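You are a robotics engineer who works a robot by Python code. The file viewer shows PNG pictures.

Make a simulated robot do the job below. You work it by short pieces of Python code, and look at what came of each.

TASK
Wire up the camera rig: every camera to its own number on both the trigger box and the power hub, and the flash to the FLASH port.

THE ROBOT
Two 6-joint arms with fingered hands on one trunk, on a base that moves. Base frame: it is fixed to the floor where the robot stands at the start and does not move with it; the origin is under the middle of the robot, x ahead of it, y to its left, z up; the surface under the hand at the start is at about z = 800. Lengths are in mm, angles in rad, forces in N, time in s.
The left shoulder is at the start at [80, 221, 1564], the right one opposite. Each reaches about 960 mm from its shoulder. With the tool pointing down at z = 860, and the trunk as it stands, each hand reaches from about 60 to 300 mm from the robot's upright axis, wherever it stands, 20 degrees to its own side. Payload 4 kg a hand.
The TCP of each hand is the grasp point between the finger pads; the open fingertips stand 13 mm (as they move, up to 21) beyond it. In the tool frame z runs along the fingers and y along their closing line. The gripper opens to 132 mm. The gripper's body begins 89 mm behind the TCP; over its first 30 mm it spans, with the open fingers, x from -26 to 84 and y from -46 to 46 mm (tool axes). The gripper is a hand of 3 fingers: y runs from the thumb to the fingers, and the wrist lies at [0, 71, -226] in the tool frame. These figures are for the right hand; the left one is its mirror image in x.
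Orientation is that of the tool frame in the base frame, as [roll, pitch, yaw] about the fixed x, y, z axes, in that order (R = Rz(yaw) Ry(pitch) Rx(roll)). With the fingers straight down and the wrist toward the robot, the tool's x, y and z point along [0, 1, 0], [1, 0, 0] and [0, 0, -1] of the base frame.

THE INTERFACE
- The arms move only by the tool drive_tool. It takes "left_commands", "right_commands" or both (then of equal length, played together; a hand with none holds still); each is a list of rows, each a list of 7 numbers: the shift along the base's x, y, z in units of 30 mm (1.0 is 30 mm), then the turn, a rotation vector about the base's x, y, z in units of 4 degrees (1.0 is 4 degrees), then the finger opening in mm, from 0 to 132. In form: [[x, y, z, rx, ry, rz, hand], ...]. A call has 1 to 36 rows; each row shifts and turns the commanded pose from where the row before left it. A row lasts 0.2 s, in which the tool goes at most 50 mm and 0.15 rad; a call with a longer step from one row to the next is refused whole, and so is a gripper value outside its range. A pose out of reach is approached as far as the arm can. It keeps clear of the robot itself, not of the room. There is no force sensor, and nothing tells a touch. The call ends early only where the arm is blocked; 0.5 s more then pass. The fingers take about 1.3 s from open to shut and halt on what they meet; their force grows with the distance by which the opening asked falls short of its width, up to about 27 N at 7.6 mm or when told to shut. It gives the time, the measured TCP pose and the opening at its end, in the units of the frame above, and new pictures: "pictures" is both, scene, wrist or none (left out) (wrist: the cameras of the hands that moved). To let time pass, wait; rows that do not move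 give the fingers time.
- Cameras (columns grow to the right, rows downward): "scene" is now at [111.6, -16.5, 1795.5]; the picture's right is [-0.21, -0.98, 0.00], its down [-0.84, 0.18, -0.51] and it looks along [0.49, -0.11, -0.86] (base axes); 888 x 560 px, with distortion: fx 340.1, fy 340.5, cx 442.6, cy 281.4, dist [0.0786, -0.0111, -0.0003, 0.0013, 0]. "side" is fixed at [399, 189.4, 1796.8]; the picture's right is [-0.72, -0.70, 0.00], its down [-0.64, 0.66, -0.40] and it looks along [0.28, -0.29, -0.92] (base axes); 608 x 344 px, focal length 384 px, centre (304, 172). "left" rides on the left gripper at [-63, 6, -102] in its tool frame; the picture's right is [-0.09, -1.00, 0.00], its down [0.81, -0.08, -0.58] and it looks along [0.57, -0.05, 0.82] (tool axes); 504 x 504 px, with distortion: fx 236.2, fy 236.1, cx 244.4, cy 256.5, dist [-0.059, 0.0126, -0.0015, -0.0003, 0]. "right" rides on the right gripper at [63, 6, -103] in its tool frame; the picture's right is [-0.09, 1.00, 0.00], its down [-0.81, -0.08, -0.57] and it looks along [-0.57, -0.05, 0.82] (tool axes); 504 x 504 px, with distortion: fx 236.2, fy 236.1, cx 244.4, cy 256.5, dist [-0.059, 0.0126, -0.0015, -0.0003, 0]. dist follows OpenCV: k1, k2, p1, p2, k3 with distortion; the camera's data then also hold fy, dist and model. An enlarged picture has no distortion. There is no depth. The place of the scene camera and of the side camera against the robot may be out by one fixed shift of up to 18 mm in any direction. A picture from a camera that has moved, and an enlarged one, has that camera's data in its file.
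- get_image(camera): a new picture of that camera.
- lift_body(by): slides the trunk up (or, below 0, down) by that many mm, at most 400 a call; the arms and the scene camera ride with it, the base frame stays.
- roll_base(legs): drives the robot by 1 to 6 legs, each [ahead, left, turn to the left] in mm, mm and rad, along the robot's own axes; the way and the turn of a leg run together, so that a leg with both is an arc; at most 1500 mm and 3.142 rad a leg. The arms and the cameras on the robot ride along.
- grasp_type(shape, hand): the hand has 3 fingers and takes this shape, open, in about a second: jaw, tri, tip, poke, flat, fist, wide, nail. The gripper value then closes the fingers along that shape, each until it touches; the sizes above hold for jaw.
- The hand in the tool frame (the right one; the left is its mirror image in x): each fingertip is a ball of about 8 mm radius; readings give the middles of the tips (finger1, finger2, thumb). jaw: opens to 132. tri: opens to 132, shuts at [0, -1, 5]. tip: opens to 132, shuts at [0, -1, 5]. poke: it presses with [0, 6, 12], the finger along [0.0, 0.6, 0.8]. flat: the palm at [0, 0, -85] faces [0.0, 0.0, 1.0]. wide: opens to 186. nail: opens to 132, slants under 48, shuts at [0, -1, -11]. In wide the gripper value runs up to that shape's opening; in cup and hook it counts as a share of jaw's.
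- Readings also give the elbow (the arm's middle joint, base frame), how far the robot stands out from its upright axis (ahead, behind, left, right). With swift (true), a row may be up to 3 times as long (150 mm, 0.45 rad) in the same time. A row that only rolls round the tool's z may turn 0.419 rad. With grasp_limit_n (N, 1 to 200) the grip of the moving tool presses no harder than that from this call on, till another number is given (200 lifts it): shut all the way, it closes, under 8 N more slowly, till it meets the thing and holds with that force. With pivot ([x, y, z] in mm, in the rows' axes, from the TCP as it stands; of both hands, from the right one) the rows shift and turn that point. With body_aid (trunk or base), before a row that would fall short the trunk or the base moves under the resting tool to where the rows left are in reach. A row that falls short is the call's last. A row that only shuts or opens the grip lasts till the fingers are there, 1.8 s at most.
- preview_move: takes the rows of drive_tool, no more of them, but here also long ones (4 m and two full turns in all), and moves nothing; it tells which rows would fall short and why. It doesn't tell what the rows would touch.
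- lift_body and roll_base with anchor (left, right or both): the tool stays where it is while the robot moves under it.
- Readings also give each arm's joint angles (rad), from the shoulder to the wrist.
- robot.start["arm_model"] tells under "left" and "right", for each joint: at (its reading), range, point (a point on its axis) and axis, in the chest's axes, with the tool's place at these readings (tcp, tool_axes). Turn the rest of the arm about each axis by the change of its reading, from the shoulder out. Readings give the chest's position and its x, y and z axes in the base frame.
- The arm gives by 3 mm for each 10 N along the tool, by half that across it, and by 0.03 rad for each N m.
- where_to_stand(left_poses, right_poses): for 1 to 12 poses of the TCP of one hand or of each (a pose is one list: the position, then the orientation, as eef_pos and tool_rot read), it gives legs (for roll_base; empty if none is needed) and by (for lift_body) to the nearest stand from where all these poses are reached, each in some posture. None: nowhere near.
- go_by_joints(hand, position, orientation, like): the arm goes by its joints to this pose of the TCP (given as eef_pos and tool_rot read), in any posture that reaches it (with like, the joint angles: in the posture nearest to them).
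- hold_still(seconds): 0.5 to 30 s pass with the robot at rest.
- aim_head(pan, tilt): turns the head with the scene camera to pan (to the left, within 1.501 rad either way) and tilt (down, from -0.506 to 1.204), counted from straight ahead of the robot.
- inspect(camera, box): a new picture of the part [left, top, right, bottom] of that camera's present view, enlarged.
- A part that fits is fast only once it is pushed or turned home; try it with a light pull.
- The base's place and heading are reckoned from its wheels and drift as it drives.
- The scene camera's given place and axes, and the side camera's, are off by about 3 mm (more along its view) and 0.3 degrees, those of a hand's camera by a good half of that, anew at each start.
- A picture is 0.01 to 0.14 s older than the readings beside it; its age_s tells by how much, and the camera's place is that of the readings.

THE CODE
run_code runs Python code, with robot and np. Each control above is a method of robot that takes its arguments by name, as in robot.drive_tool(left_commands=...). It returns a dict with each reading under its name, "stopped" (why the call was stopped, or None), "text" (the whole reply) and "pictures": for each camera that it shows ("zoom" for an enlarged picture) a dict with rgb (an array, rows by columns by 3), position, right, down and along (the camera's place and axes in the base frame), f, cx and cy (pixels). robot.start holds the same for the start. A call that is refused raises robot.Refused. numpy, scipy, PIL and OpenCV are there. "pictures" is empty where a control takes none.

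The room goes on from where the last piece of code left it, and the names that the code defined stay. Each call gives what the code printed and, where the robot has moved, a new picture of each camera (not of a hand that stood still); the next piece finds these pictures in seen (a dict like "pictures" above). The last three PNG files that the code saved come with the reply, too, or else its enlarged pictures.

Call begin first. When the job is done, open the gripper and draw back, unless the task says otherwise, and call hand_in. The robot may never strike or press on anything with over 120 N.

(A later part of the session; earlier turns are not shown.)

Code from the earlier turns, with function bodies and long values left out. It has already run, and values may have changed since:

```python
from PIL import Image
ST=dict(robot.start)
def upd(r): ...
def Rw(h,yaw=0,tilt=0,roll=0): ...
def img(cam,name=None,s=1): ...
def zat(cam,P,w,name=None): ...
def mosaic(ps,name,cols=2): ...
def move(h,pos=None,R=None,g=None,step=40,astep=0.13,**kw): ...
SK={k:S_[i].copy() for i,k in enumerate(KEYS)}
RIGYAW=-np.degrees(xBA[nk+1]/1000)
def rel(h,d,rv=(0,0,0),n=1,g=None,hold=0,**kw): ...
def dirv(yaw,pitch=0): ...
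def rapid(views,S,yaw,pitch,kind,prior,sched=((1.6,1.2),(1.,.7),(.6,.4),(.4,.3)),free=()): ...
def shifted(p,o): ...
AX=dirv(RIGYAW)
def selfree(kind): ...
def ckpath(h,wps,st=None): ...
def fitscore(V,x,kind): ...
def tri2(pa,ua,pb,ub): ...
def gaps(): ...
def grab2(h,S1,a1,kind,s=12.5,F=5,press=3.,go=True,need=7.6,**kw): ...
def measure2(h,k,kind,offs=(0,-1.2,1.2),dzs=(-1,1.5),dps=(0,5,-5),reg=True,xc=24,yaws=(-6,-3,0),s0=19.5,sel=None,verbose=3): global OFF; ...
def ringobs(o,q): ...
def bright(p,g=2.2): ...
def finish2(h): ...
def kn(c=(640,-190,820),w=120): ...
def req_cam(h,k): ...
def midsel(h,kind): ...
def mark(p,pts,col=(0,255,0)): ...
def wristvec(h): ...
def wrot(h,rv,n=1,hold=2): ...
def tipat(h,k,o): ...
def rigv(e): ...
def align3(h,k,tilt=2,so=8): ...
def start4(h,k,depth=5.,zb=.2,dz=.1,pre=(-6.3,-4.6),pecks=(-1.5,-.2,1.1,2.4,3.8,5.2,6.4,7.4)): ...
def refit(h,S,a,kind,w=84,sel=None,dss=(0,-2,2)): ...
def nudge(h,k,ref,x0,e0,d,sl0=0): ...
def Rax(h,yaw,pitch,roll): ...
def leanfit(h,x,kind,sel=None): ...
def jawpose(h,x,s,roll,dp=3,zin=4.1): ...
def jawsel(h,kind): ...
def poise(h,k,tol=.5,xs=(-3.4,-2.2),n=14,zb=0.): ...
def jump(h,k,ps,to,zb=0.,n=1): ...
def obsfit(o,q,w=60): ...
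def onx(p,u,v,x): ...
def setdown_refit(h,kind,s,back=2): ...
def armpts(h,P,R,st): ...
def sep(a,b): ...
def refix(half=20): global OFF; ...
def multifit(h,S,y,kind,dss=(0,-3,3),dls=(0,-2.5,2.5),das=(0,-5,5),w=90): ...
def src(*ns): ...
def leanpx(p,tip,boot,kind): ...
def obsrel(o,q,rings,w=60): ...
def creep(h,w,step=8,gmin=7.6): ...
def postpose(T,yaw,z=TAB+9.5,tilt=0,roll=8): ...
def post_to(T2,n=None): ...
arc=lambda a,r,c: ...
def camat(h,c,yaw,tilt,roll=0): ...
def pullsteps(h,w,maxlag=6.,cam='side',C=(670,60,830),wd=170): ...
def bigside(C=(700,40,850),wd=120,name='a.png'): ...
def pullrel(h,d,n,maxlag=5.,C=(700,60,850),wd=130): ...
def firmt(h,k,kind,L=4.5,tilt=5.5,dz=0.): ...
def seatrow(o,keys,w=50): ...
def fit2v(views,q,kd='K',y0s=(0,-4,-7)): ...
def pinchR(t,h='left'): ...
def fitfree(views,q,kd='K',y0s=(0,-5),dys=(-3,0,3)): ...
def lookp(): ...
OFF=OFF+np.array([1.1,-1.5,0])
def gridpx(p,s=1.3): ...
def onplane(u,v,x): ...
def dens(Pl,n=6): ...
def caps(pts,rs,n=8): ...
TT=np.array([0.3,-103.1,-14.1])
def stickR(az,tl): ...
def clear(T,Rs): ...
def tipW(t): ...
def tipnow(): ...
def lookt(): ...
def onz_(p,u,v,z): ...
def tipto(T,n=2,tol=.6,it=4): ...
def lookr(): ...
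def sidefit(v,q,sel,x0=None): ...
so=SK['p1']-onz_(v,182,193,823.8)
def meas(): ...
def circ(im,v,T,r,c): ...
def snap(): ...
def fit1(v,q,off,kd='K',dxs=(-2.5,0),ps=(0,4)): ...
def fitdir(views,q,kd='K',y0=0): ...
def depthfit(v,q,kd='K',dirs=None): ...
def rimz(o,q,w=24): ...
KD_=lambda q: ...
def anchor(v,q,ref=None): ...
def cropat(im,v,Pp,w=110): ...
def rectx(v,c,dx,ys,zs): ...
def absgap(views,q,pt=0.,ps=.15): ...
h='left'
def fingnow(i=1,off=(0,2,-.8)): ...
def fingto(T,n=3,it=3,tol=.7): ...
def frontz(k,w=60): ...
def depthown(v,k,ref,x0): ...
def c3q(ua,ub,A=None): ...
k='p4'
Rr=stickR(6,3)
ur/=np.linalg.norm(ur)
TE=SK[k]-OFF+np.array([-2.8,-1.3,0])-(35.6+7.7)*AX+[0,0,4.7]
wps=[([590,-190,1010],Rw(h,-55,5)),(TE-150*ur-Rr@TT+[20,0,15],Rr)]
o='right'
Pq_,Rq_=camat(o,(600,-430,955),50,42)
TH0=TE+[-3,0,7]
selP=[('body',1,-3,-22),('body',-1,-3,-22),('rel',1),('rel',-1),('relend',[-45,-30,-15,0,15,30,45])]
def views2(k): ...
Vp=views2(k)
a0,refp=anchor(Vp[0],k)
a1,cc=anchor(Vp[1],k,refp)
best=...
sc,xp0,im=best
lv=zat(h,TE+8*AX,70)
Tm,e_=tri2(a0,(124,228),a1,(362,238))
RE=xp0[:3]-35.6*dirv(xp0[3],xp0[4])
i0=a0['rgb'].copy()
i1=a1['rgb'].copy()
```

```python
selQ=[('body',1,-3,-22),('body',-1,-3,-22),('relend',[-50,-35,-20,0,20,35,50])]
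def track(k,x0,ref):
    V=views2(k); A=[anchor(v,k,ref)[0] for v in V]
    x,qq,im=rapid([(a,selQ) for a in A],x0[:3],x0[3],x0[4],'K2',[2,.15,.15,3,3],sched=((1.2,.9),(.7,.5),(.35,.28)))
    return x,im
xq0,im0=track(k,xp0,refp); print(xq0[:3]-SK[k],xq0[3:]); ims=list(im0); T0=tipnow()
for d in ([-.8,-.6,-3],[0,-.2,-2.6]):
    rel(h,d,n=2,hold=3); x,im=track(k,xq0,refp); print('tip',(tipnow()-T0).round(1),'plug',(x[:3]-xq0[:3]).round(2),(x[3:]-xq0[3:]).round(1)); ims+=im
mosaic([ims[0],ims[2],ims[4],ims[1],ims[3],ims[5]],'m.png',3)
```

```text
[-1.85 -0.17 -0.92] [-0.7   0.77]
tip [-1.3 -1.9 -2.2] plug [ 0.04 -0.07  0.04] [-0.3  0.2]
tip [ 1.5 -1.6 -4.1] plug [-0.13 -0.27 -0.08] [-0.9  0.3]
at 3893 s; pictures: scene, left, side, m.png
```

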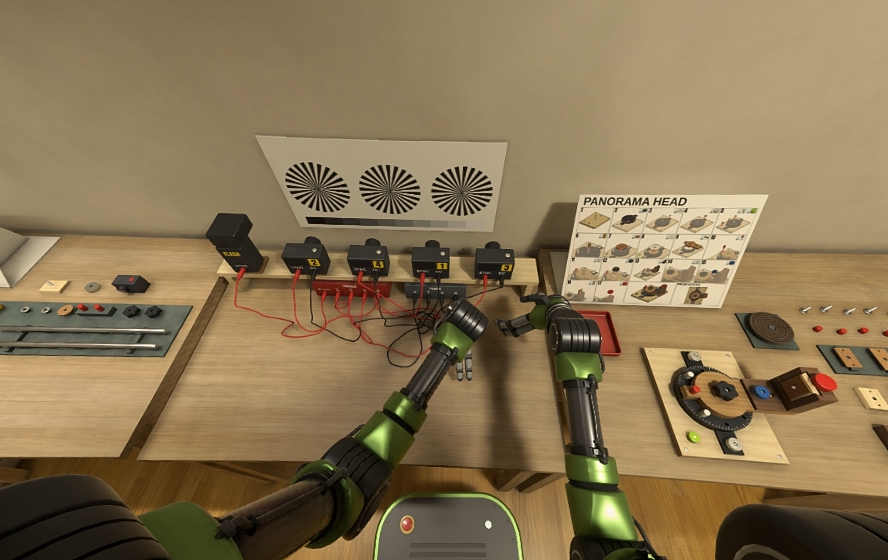

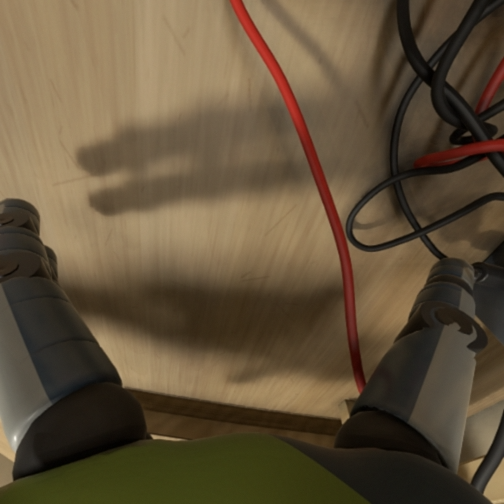

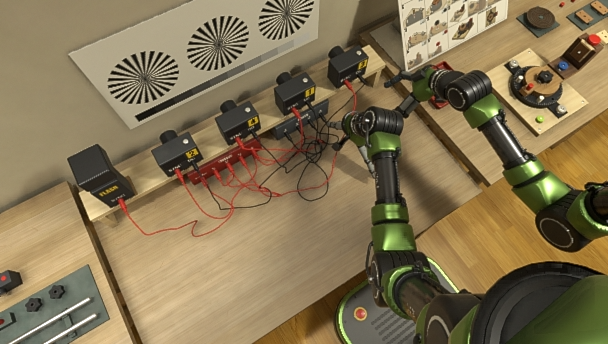

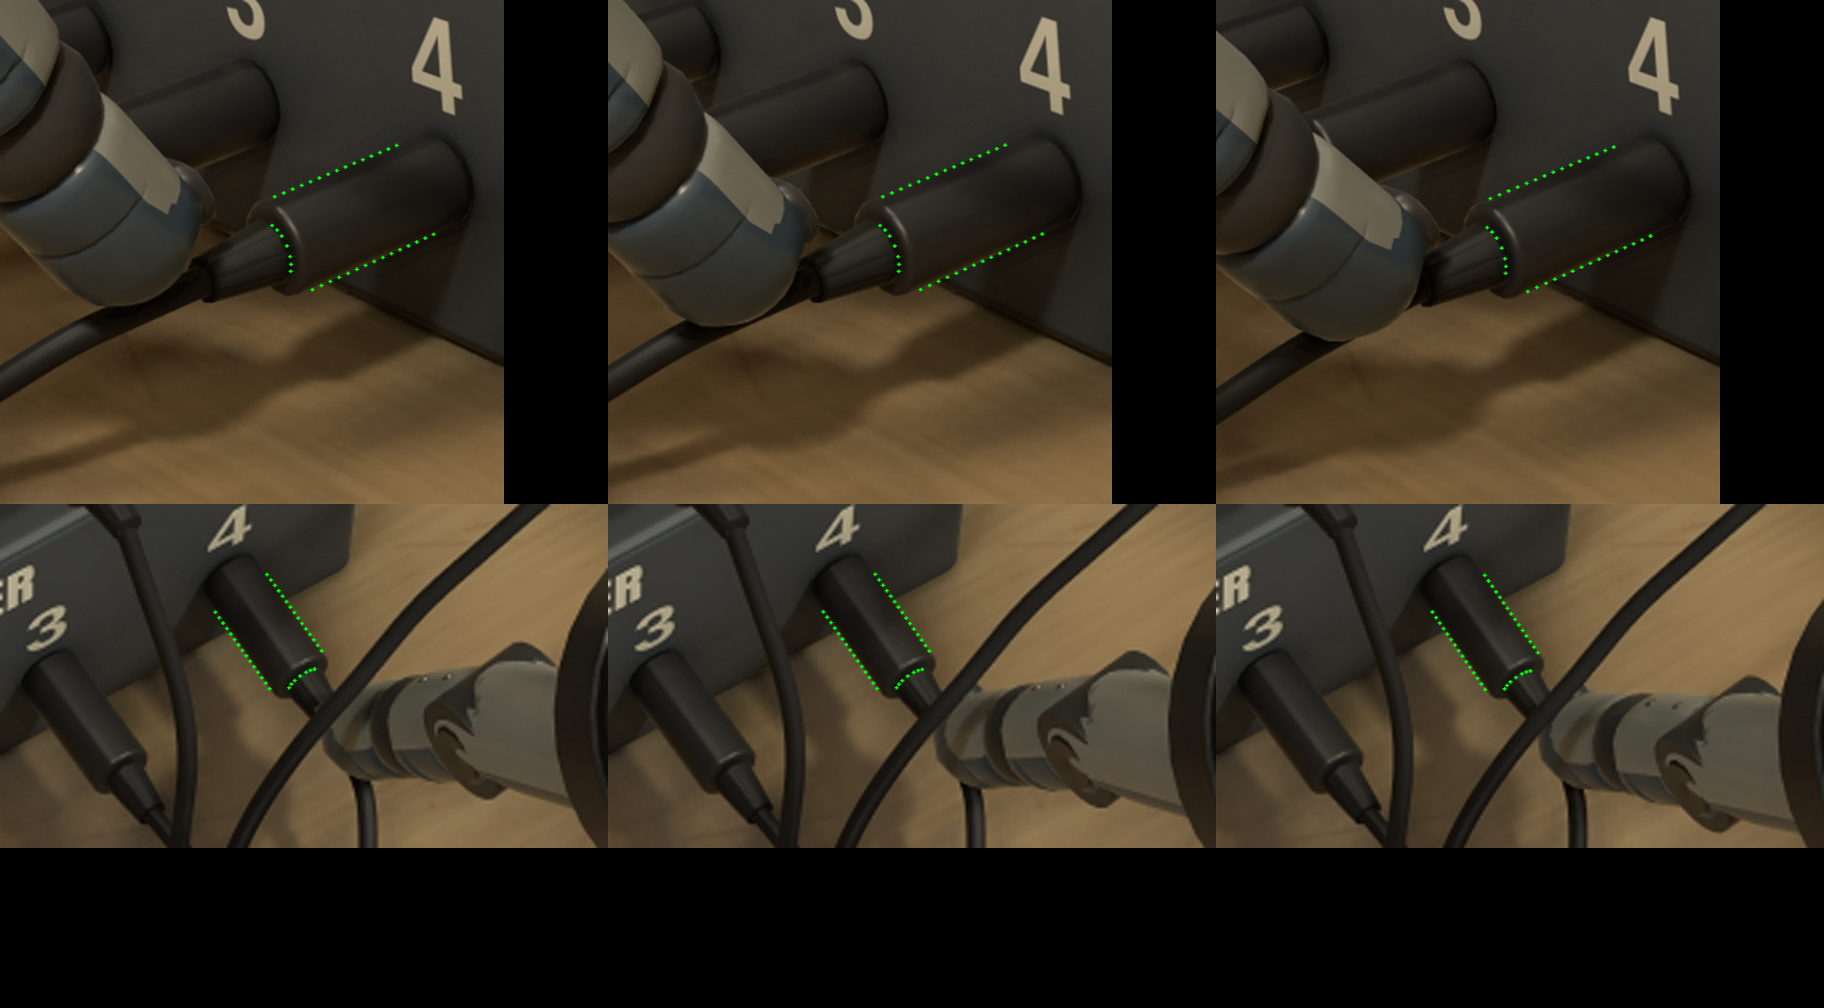

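```python
ims=[]; cmd=0
for d in ([1.5,0,-.7],[1.5,0,0],[1.5,0,0]):
    rel(h,d,n=2,hold=3); cmd+=d[0]; x,im=track(k,xq0,refp); print(cmd,'tip',(tipnow()-T0).round(1),ST['left_fingertips'][2],'plug',(x[:3]-xq0[:3]).round(2),(x[3:]-xq0[3:]).round(1)); ims+=im
    if np.abs(x[3:]-xq0[3:]).max()>2.5: break
mosaic(ims[0::2]+ims[1::2],'m.png',len(ims)//2)
```

```text
1.5 tip [ 2.5 -0.6 -5.4] [0.1, -104.4, -15.0] plug [-0.15 -0.28 -0.26] [-0.8  1.7]
3.0 tip [ 3.8 -1.6 -6.2] [0.1, -102.9, -13.5] plug [ 1.14  0.08 -0.46] [0.9 1.4]
4.5 tip [ 5.  -0.2 -5.9] [-0.6, -103.4, -15.4] plug [ 1.14  0.08 -0.49] [0.8 1.6]
at 3898 s; pictures: scene, left, side, m.png
```

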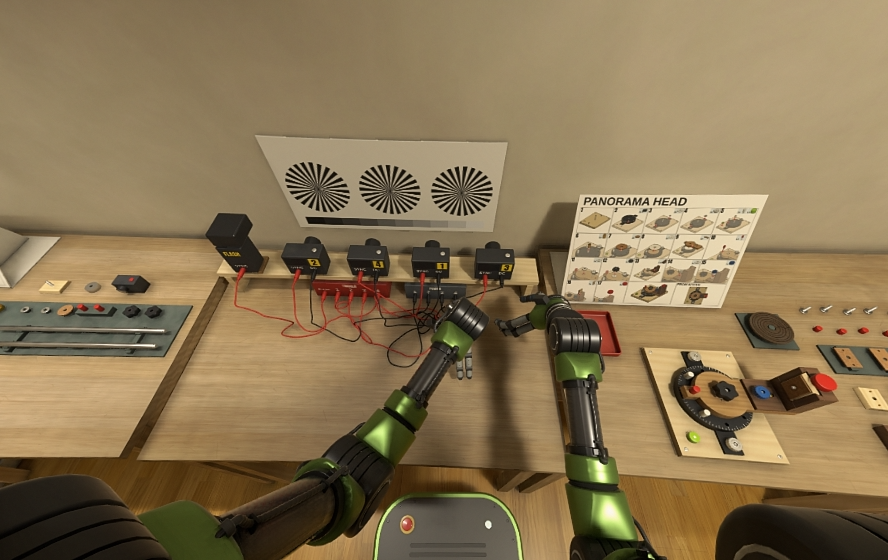

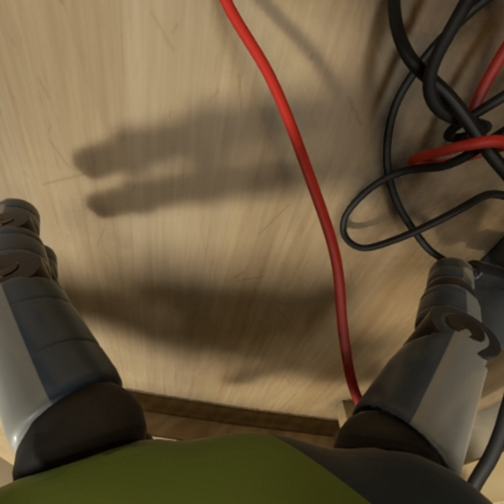

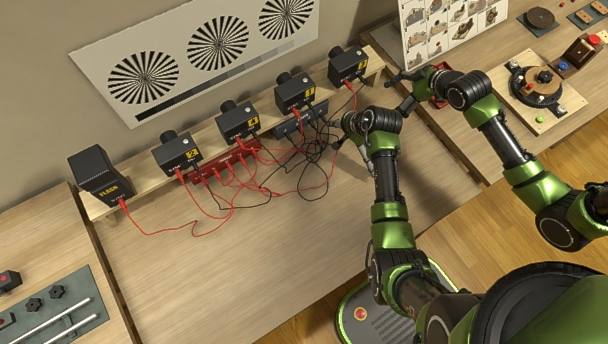

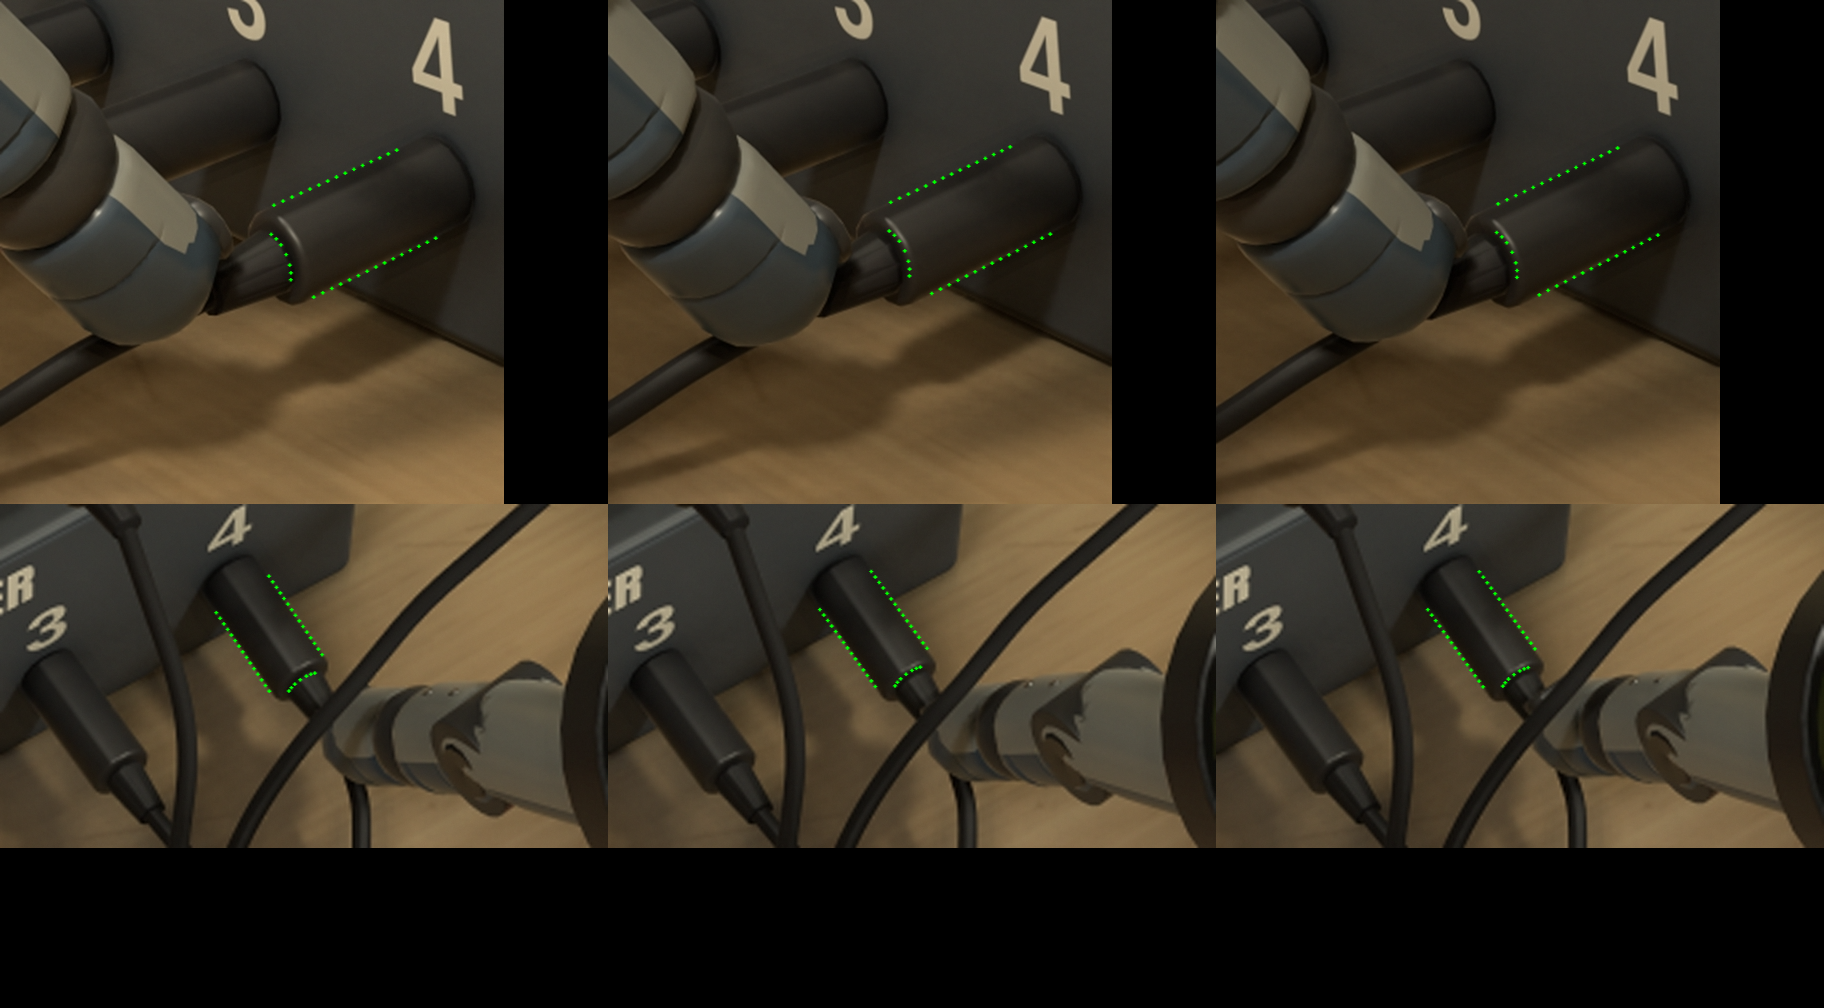

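```python
ims=[]
for d in ([1.2,0,1.0],[-3,0,1.],[-4,0,5]):
    rel(h,d,n=2,hold=3); x,im=track(k,xq0,refp); print('tip',(tipnow()-T0).round(1),'plug',(x[:3]-xq0[:3]).round(2),(x[3:]-xq0[3:]).round(1)); ims+=im
mosaic(ims[0::2]+ims[1::2],'m.png',len(ims)//2)
```

```text
tip [ 4.4 -1.6 -4.9] plug [ 1.15  0.05 -0.5 ] [0.7 1.6]
tip [ 4.1 -0.7 -1.9] plug [ 1.18  0.05 -0.45] [0.7 1.7]
tip [-3.8 -0.9 -0.8] plug [ 1.08  0.02 -0.47] [0.6 1.4]
at 3901 s; pictures: scene, left, side, m.png
```

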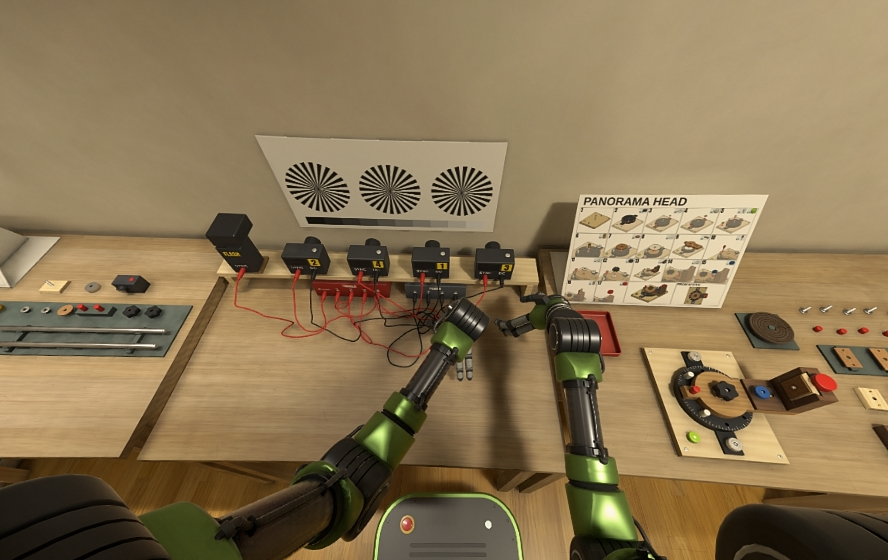

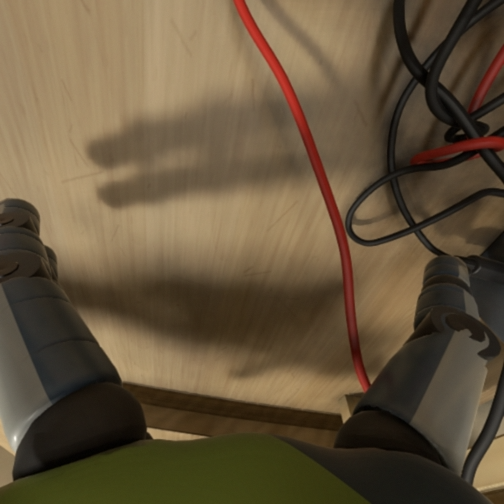

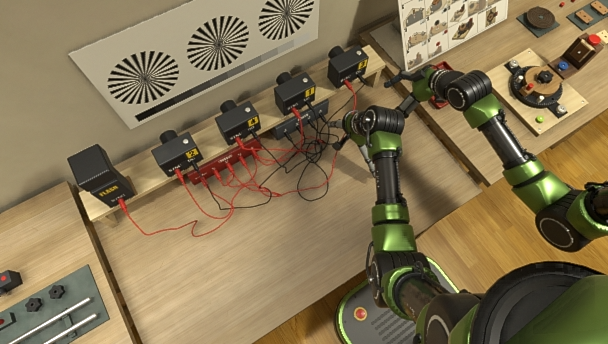

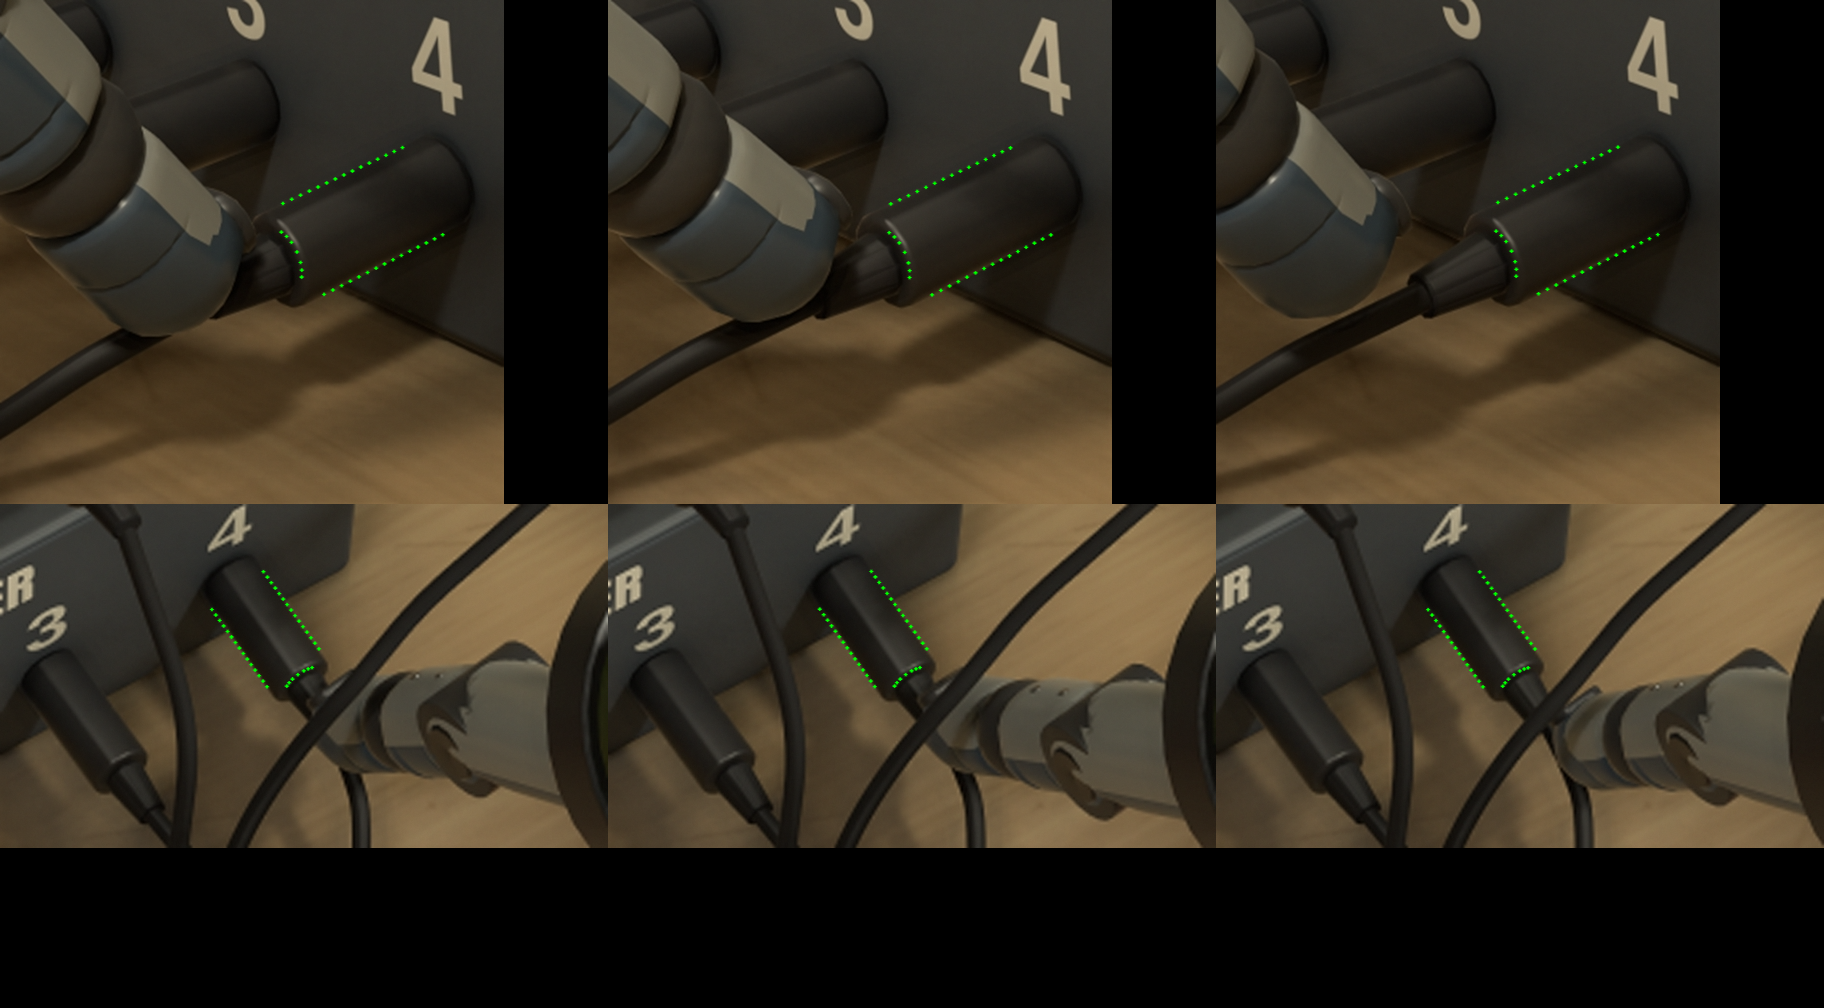

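```python
for t in (35,60,90): move(h,TE-t*ur-Rr@TT+[2,0,2],Rr,step=10)
move(h,TE-140*ur-Rr@TT+[20,0,15],Rr,step=20)
k='p2'; Rr=stickR(6,11); ur=Rr@np.array([0,-.66,.75]); ur/=np.linalg.norm(ur)
TE=SK[k]-OFF+np.array([-3.2,-1.3,0])-(35.6+7.7)*AX+[0,0,4.7]
print([(t,clear(TE-t*ur,Rr)) for t in (0,30,50,70,90,120)], ckpath(h,[(TE-140*ur-Rr@TT,Rr),(TE-Rr@TT,Rr)])[0])
move(h,TE-140*ur-Rr@TT,Rr,step=20); move(h,TE-85*ur-Rr@TT,Rr,step=12); rel(h,[0,0,0],hold=3); print(tipnow()-(TE-85*ur))
mosaic([img(h),zat(o,TE-25*ur,110),zat('side',SK[k]-so-50*AX+[0,0,30],80)],'m.png',3)
```

```text
[(0, {'th-c1d': 7, 'th-c1s': 10, 'th-p2c': 0, 'th-t4': 5}), (30, {'th-c1d': 8, 'th-c1s': 12}), (50, {'th-c1d': 10}), (70, {}), (90, {}), (120, {})] 0.33
[-3.34 -1.49  0.48]
at 3910 s; pictures: scene, left, side, m.png
```

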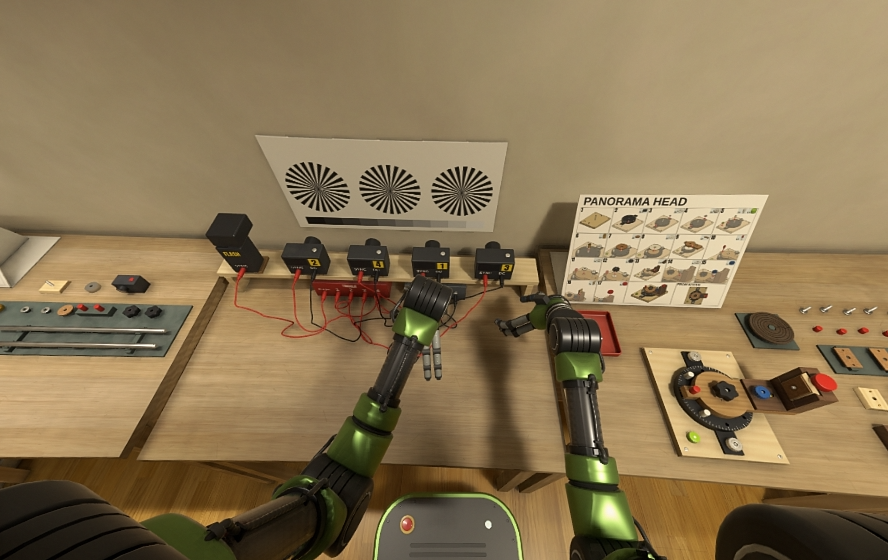

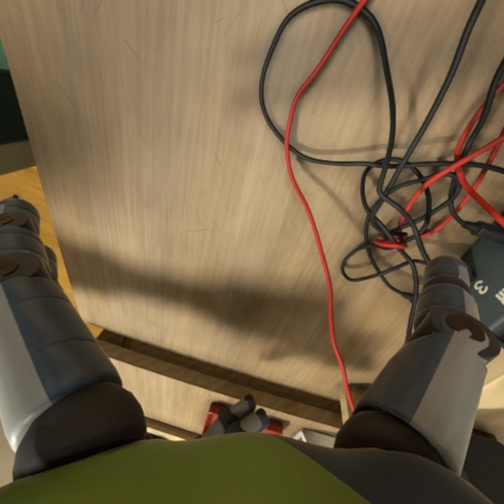

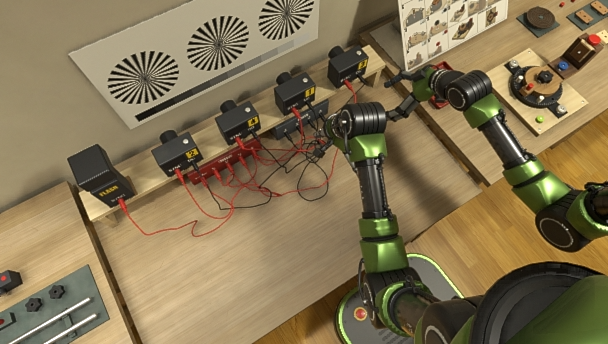

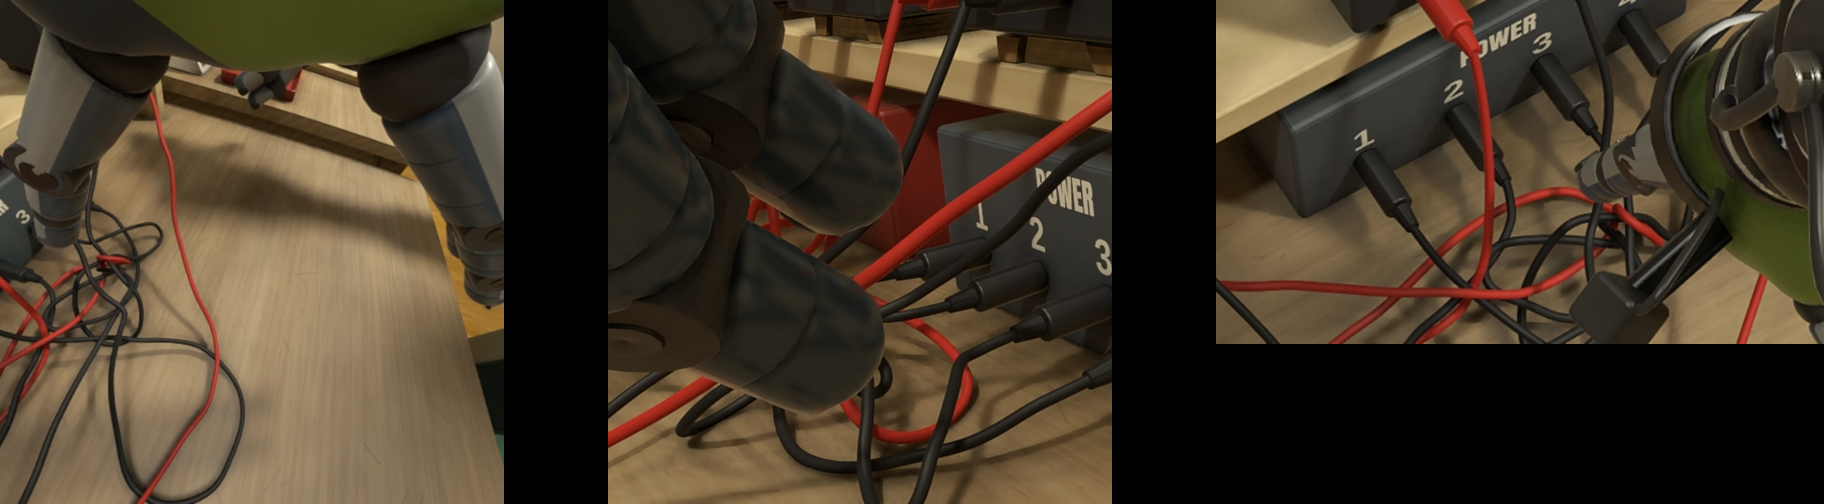

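```python
for t in (60,35): move(h,TE-t*ur-Rr@TT+[1,0,1],Rr,step=10)
tipto(TE+[-3,0,7.5],n=4,it=2,tol=1)
def views2(k): return [shifted(zat(o,SK[k]-OFF-24*AX,40),OFF),shifted(zat('side',SK[k]-so-22*AX,34),so)]
Vp=views2(k)
a0,refp=anchor(Vp[0],k); a1,cc=anchor(Vp[1],k,refp); print(cc)
best=None
for dx in (0,-2,-4):
  for dz in (-2,1):
    x,qq,im=rapid([(a0,selfree('K')),(a1,selfree('K'))],SK[k]+[dx,1,dz],RIGYAW,1,'K',[4,3,4,2,2],sched=((2.2,1.6),(1.3,1.),(.7,.5)))
    x,qq,im=rapid([(a0,selP),(a1,selP)],x[:3],x[3],x[4],'K',[2,2,2,2,2],sched=((.7,.5),(.4,.3))); sc=fitscore([(a0,selP),(a1,selP)],x,'K').sum()
    if best is None or sc>best[0]: best=(sc,x,im)
sc,xp0,im=best; print(xp0[:3]-SK[k],xp0[3]-RIGYAW,xp0[4],sc)
RE=xp0[:3]-35.6*dirv(xp0[3],xp0[4]); Tm=RE+tipnow()-(TE+7.7*AX-[0,0,4.7]); print(Tm-RE)
circ(im[0],a0,Tm,8,(0,255,255)); circ(im[1],a1,Tm,8,(0,255,255))
mosaic(im+[zat(h,TE+8*AX,90),zat('side',SK[k]-so-40*AX+[0,0,40],70)],'m.png',2)
```

```text
tip err [-0.26 -0.44  0.39] [-0.1, -100.2, -12.7]
0.94841063
[-1.3  -1.12 -0.8 ] -0.11167833673746896 -0.7497501327778987 1.65114098320623
[-10.96  -0.33  12.59]
at 3915 s; pictures: scene, left, side, m.png
```

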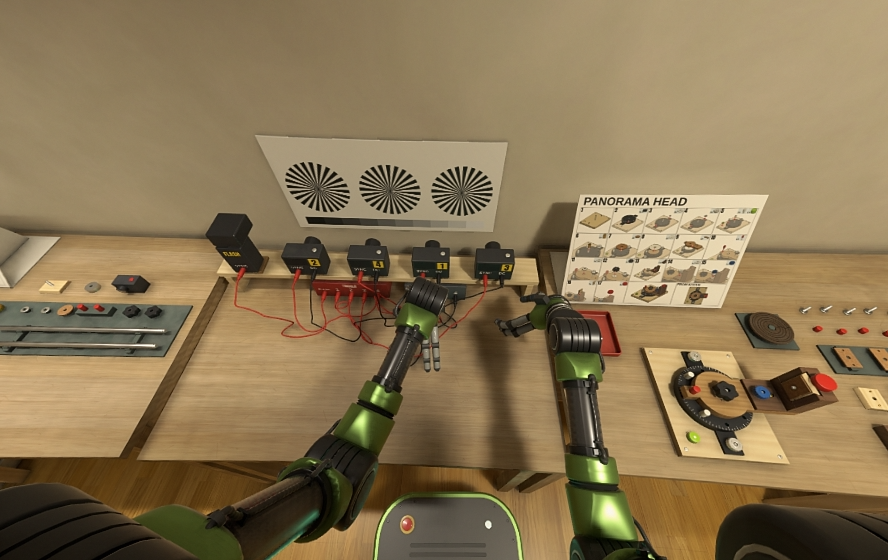

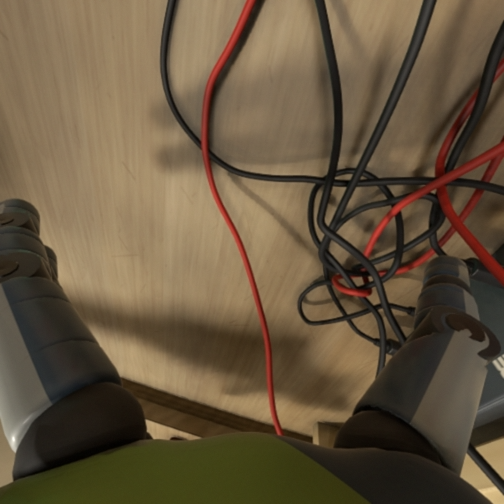

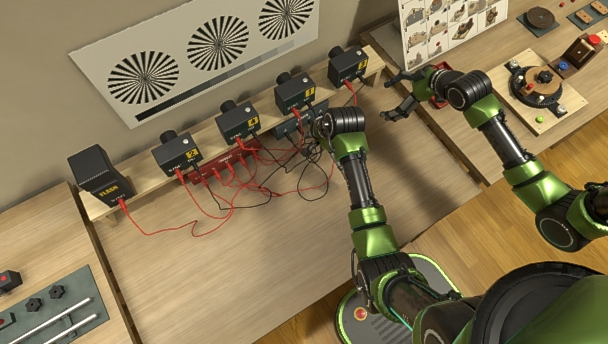

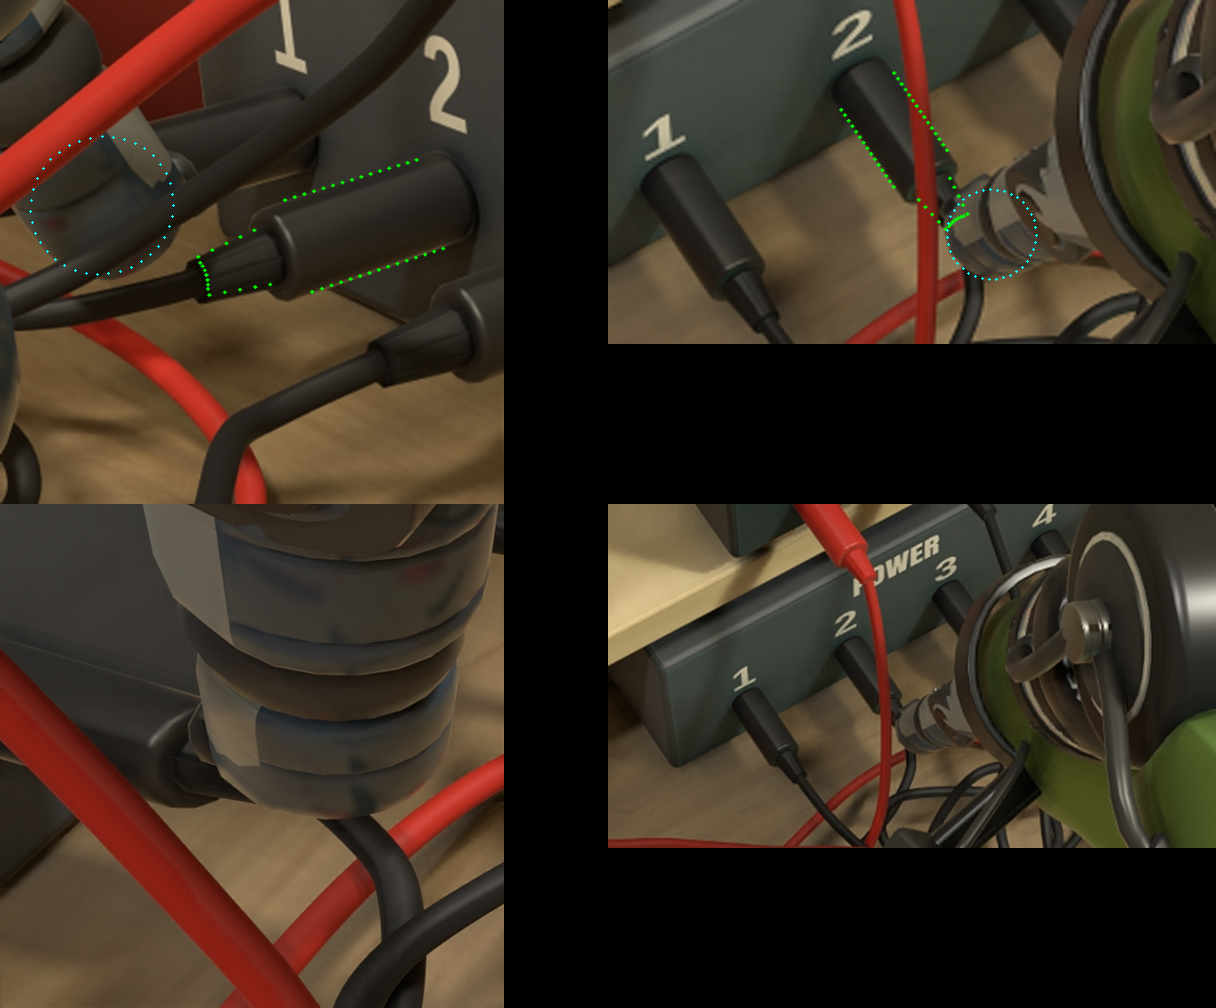

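```python
xq0,im0=track(k,xp0,refp); print(xq0[:3]-SK[k],xq0[3:]); ims=[]; T0=tipnow()
for d in ([-.6,-.4,-4],[0,-.2,-3.2],[1.6,0,-.5],[1.5,0,0]):
    rel(h,d,n=2,hold=3); x,im=track(k,xq0,refp); print('tip',(tipnow()-T0).round(1),'plug',(x[:3]-xq0[:3]).round(2),(x[3:]-xq0[3:]).round(1)); ims+=im
    if np.abs(x[3:]-xq0[3:]).max()>2.8: break
mosaic(ims[0::2]+[i[:,:504] for i in ims[1::2]],'m.png',len(ims)//2); Image.open('m.png').resize((1900,950)).save('m.png')
```

```text
[-1.15 -1.09 -0.89] [-0.61 -1.33]
tip [-0.6  0.1 -3.3] plug [-0.04 -0.04 -0.01] [-0.1 -0.1]
tip [ 3.1 -0.9 -5.1] plug [-0.04 -0.06 -0.04] [-0.3  0.6]
tip [ 4.7 -1.  -5.3] plug [-0.1   0.04 -0.08] [-0.8  1. ]
tip [ 8.5  0.5 -2.8] plug [-0.13  0.06 -0.18] [-1.   1.8]
at 3920 s; pictures: scene, left, side, m.png
```

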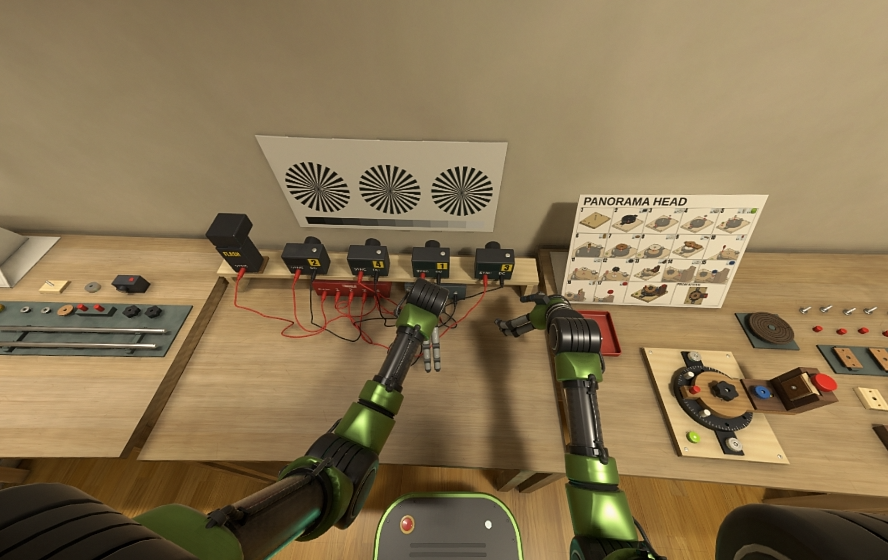

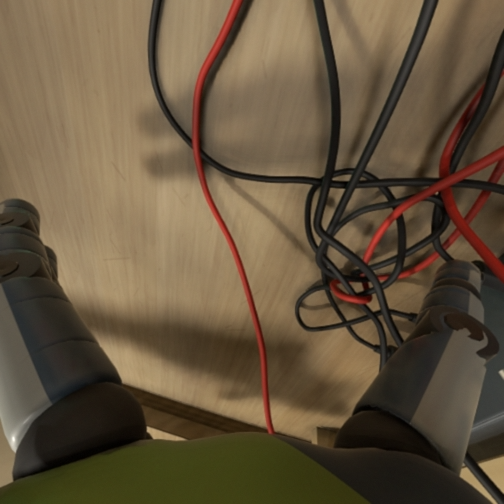

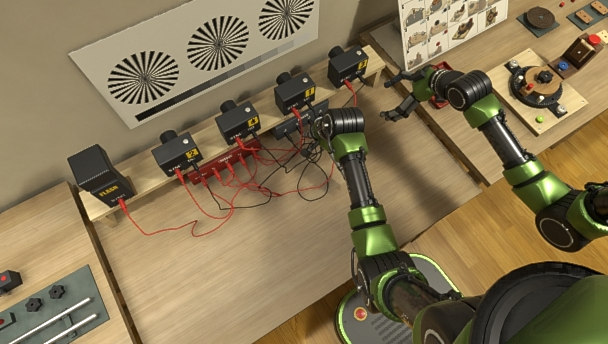

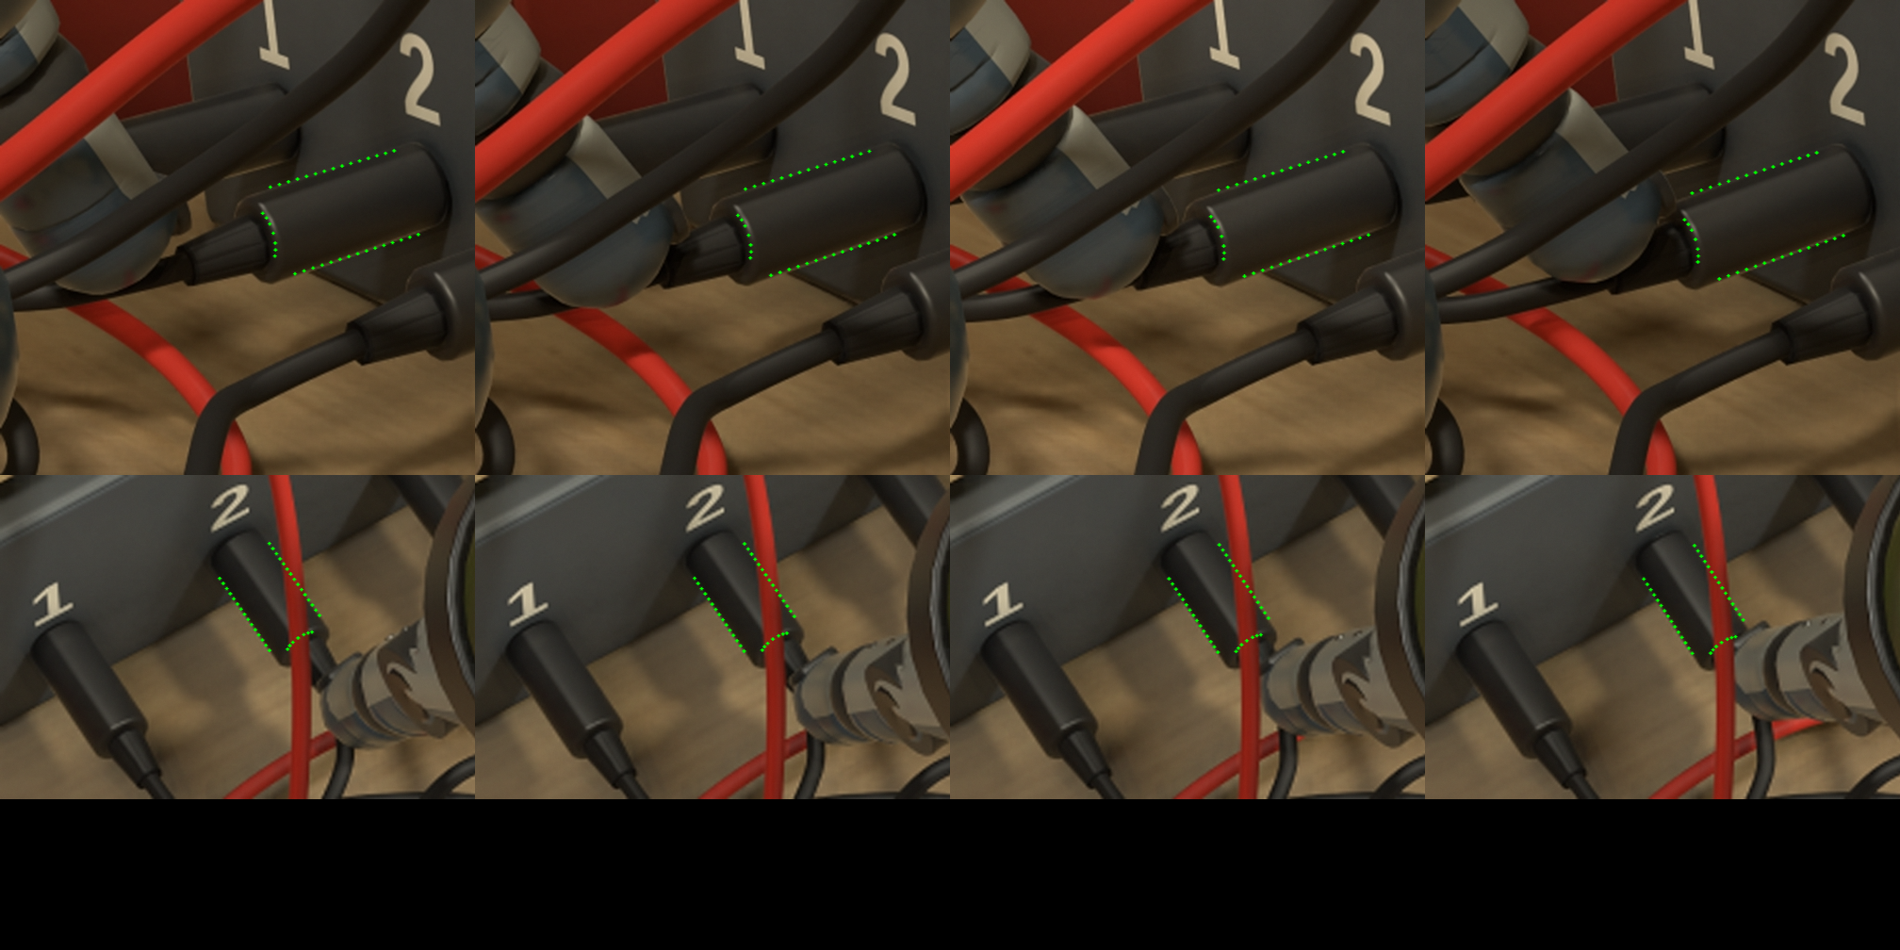

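```python
ims=[]
for d in ([-3,0,4],[-3,-3.5,0],[0,-.6,-5.3],[1.5,1.2,0]):
    rel(h,d,n=2,hold=3); x,im=track(k,xq0,refp); print('tip',(tipnow()-T0+[-10,0,11.8]).round(1),ST['left_fingertips'][2],'plug',(x[:3]-xq0[:3]).round(2),(x[3:]-xq0[3:]).round(1)); ims+=im
    if np.abs(x[3:]-xq0[3:]).max()>3.5: break
mosaic(ims[0::2]+[i[:,:504] for i in ims[1::2]],'m.png',len(ims)//2); Image.open('m.png').resize((1900,950)).save('m.png')
```

```text
tip [-7.3 -2.7 10.6] [0.9, -102.8, -15.3] plug [-0.15  0.12 -0.22] [-0.9  1.9]
tip [-10.1  -6.   10.5] [0.9, -102.8, -15.3] plug [-0.07  0.06 -0.18] [-1.1  2. ]
tip [-9.6 -5.6  5.4] [0.9, -102.8, -15.3] plug [-0.1  0.1 -0.2] [-1.  2.]
tip [-7.8 -4.6  6.7] [0.9, -102.8, -15.3] plug [-0.1   0.09 -0.19] [-1.  2.]
at 3924 s; pictures: scene, left, side, m.png
```

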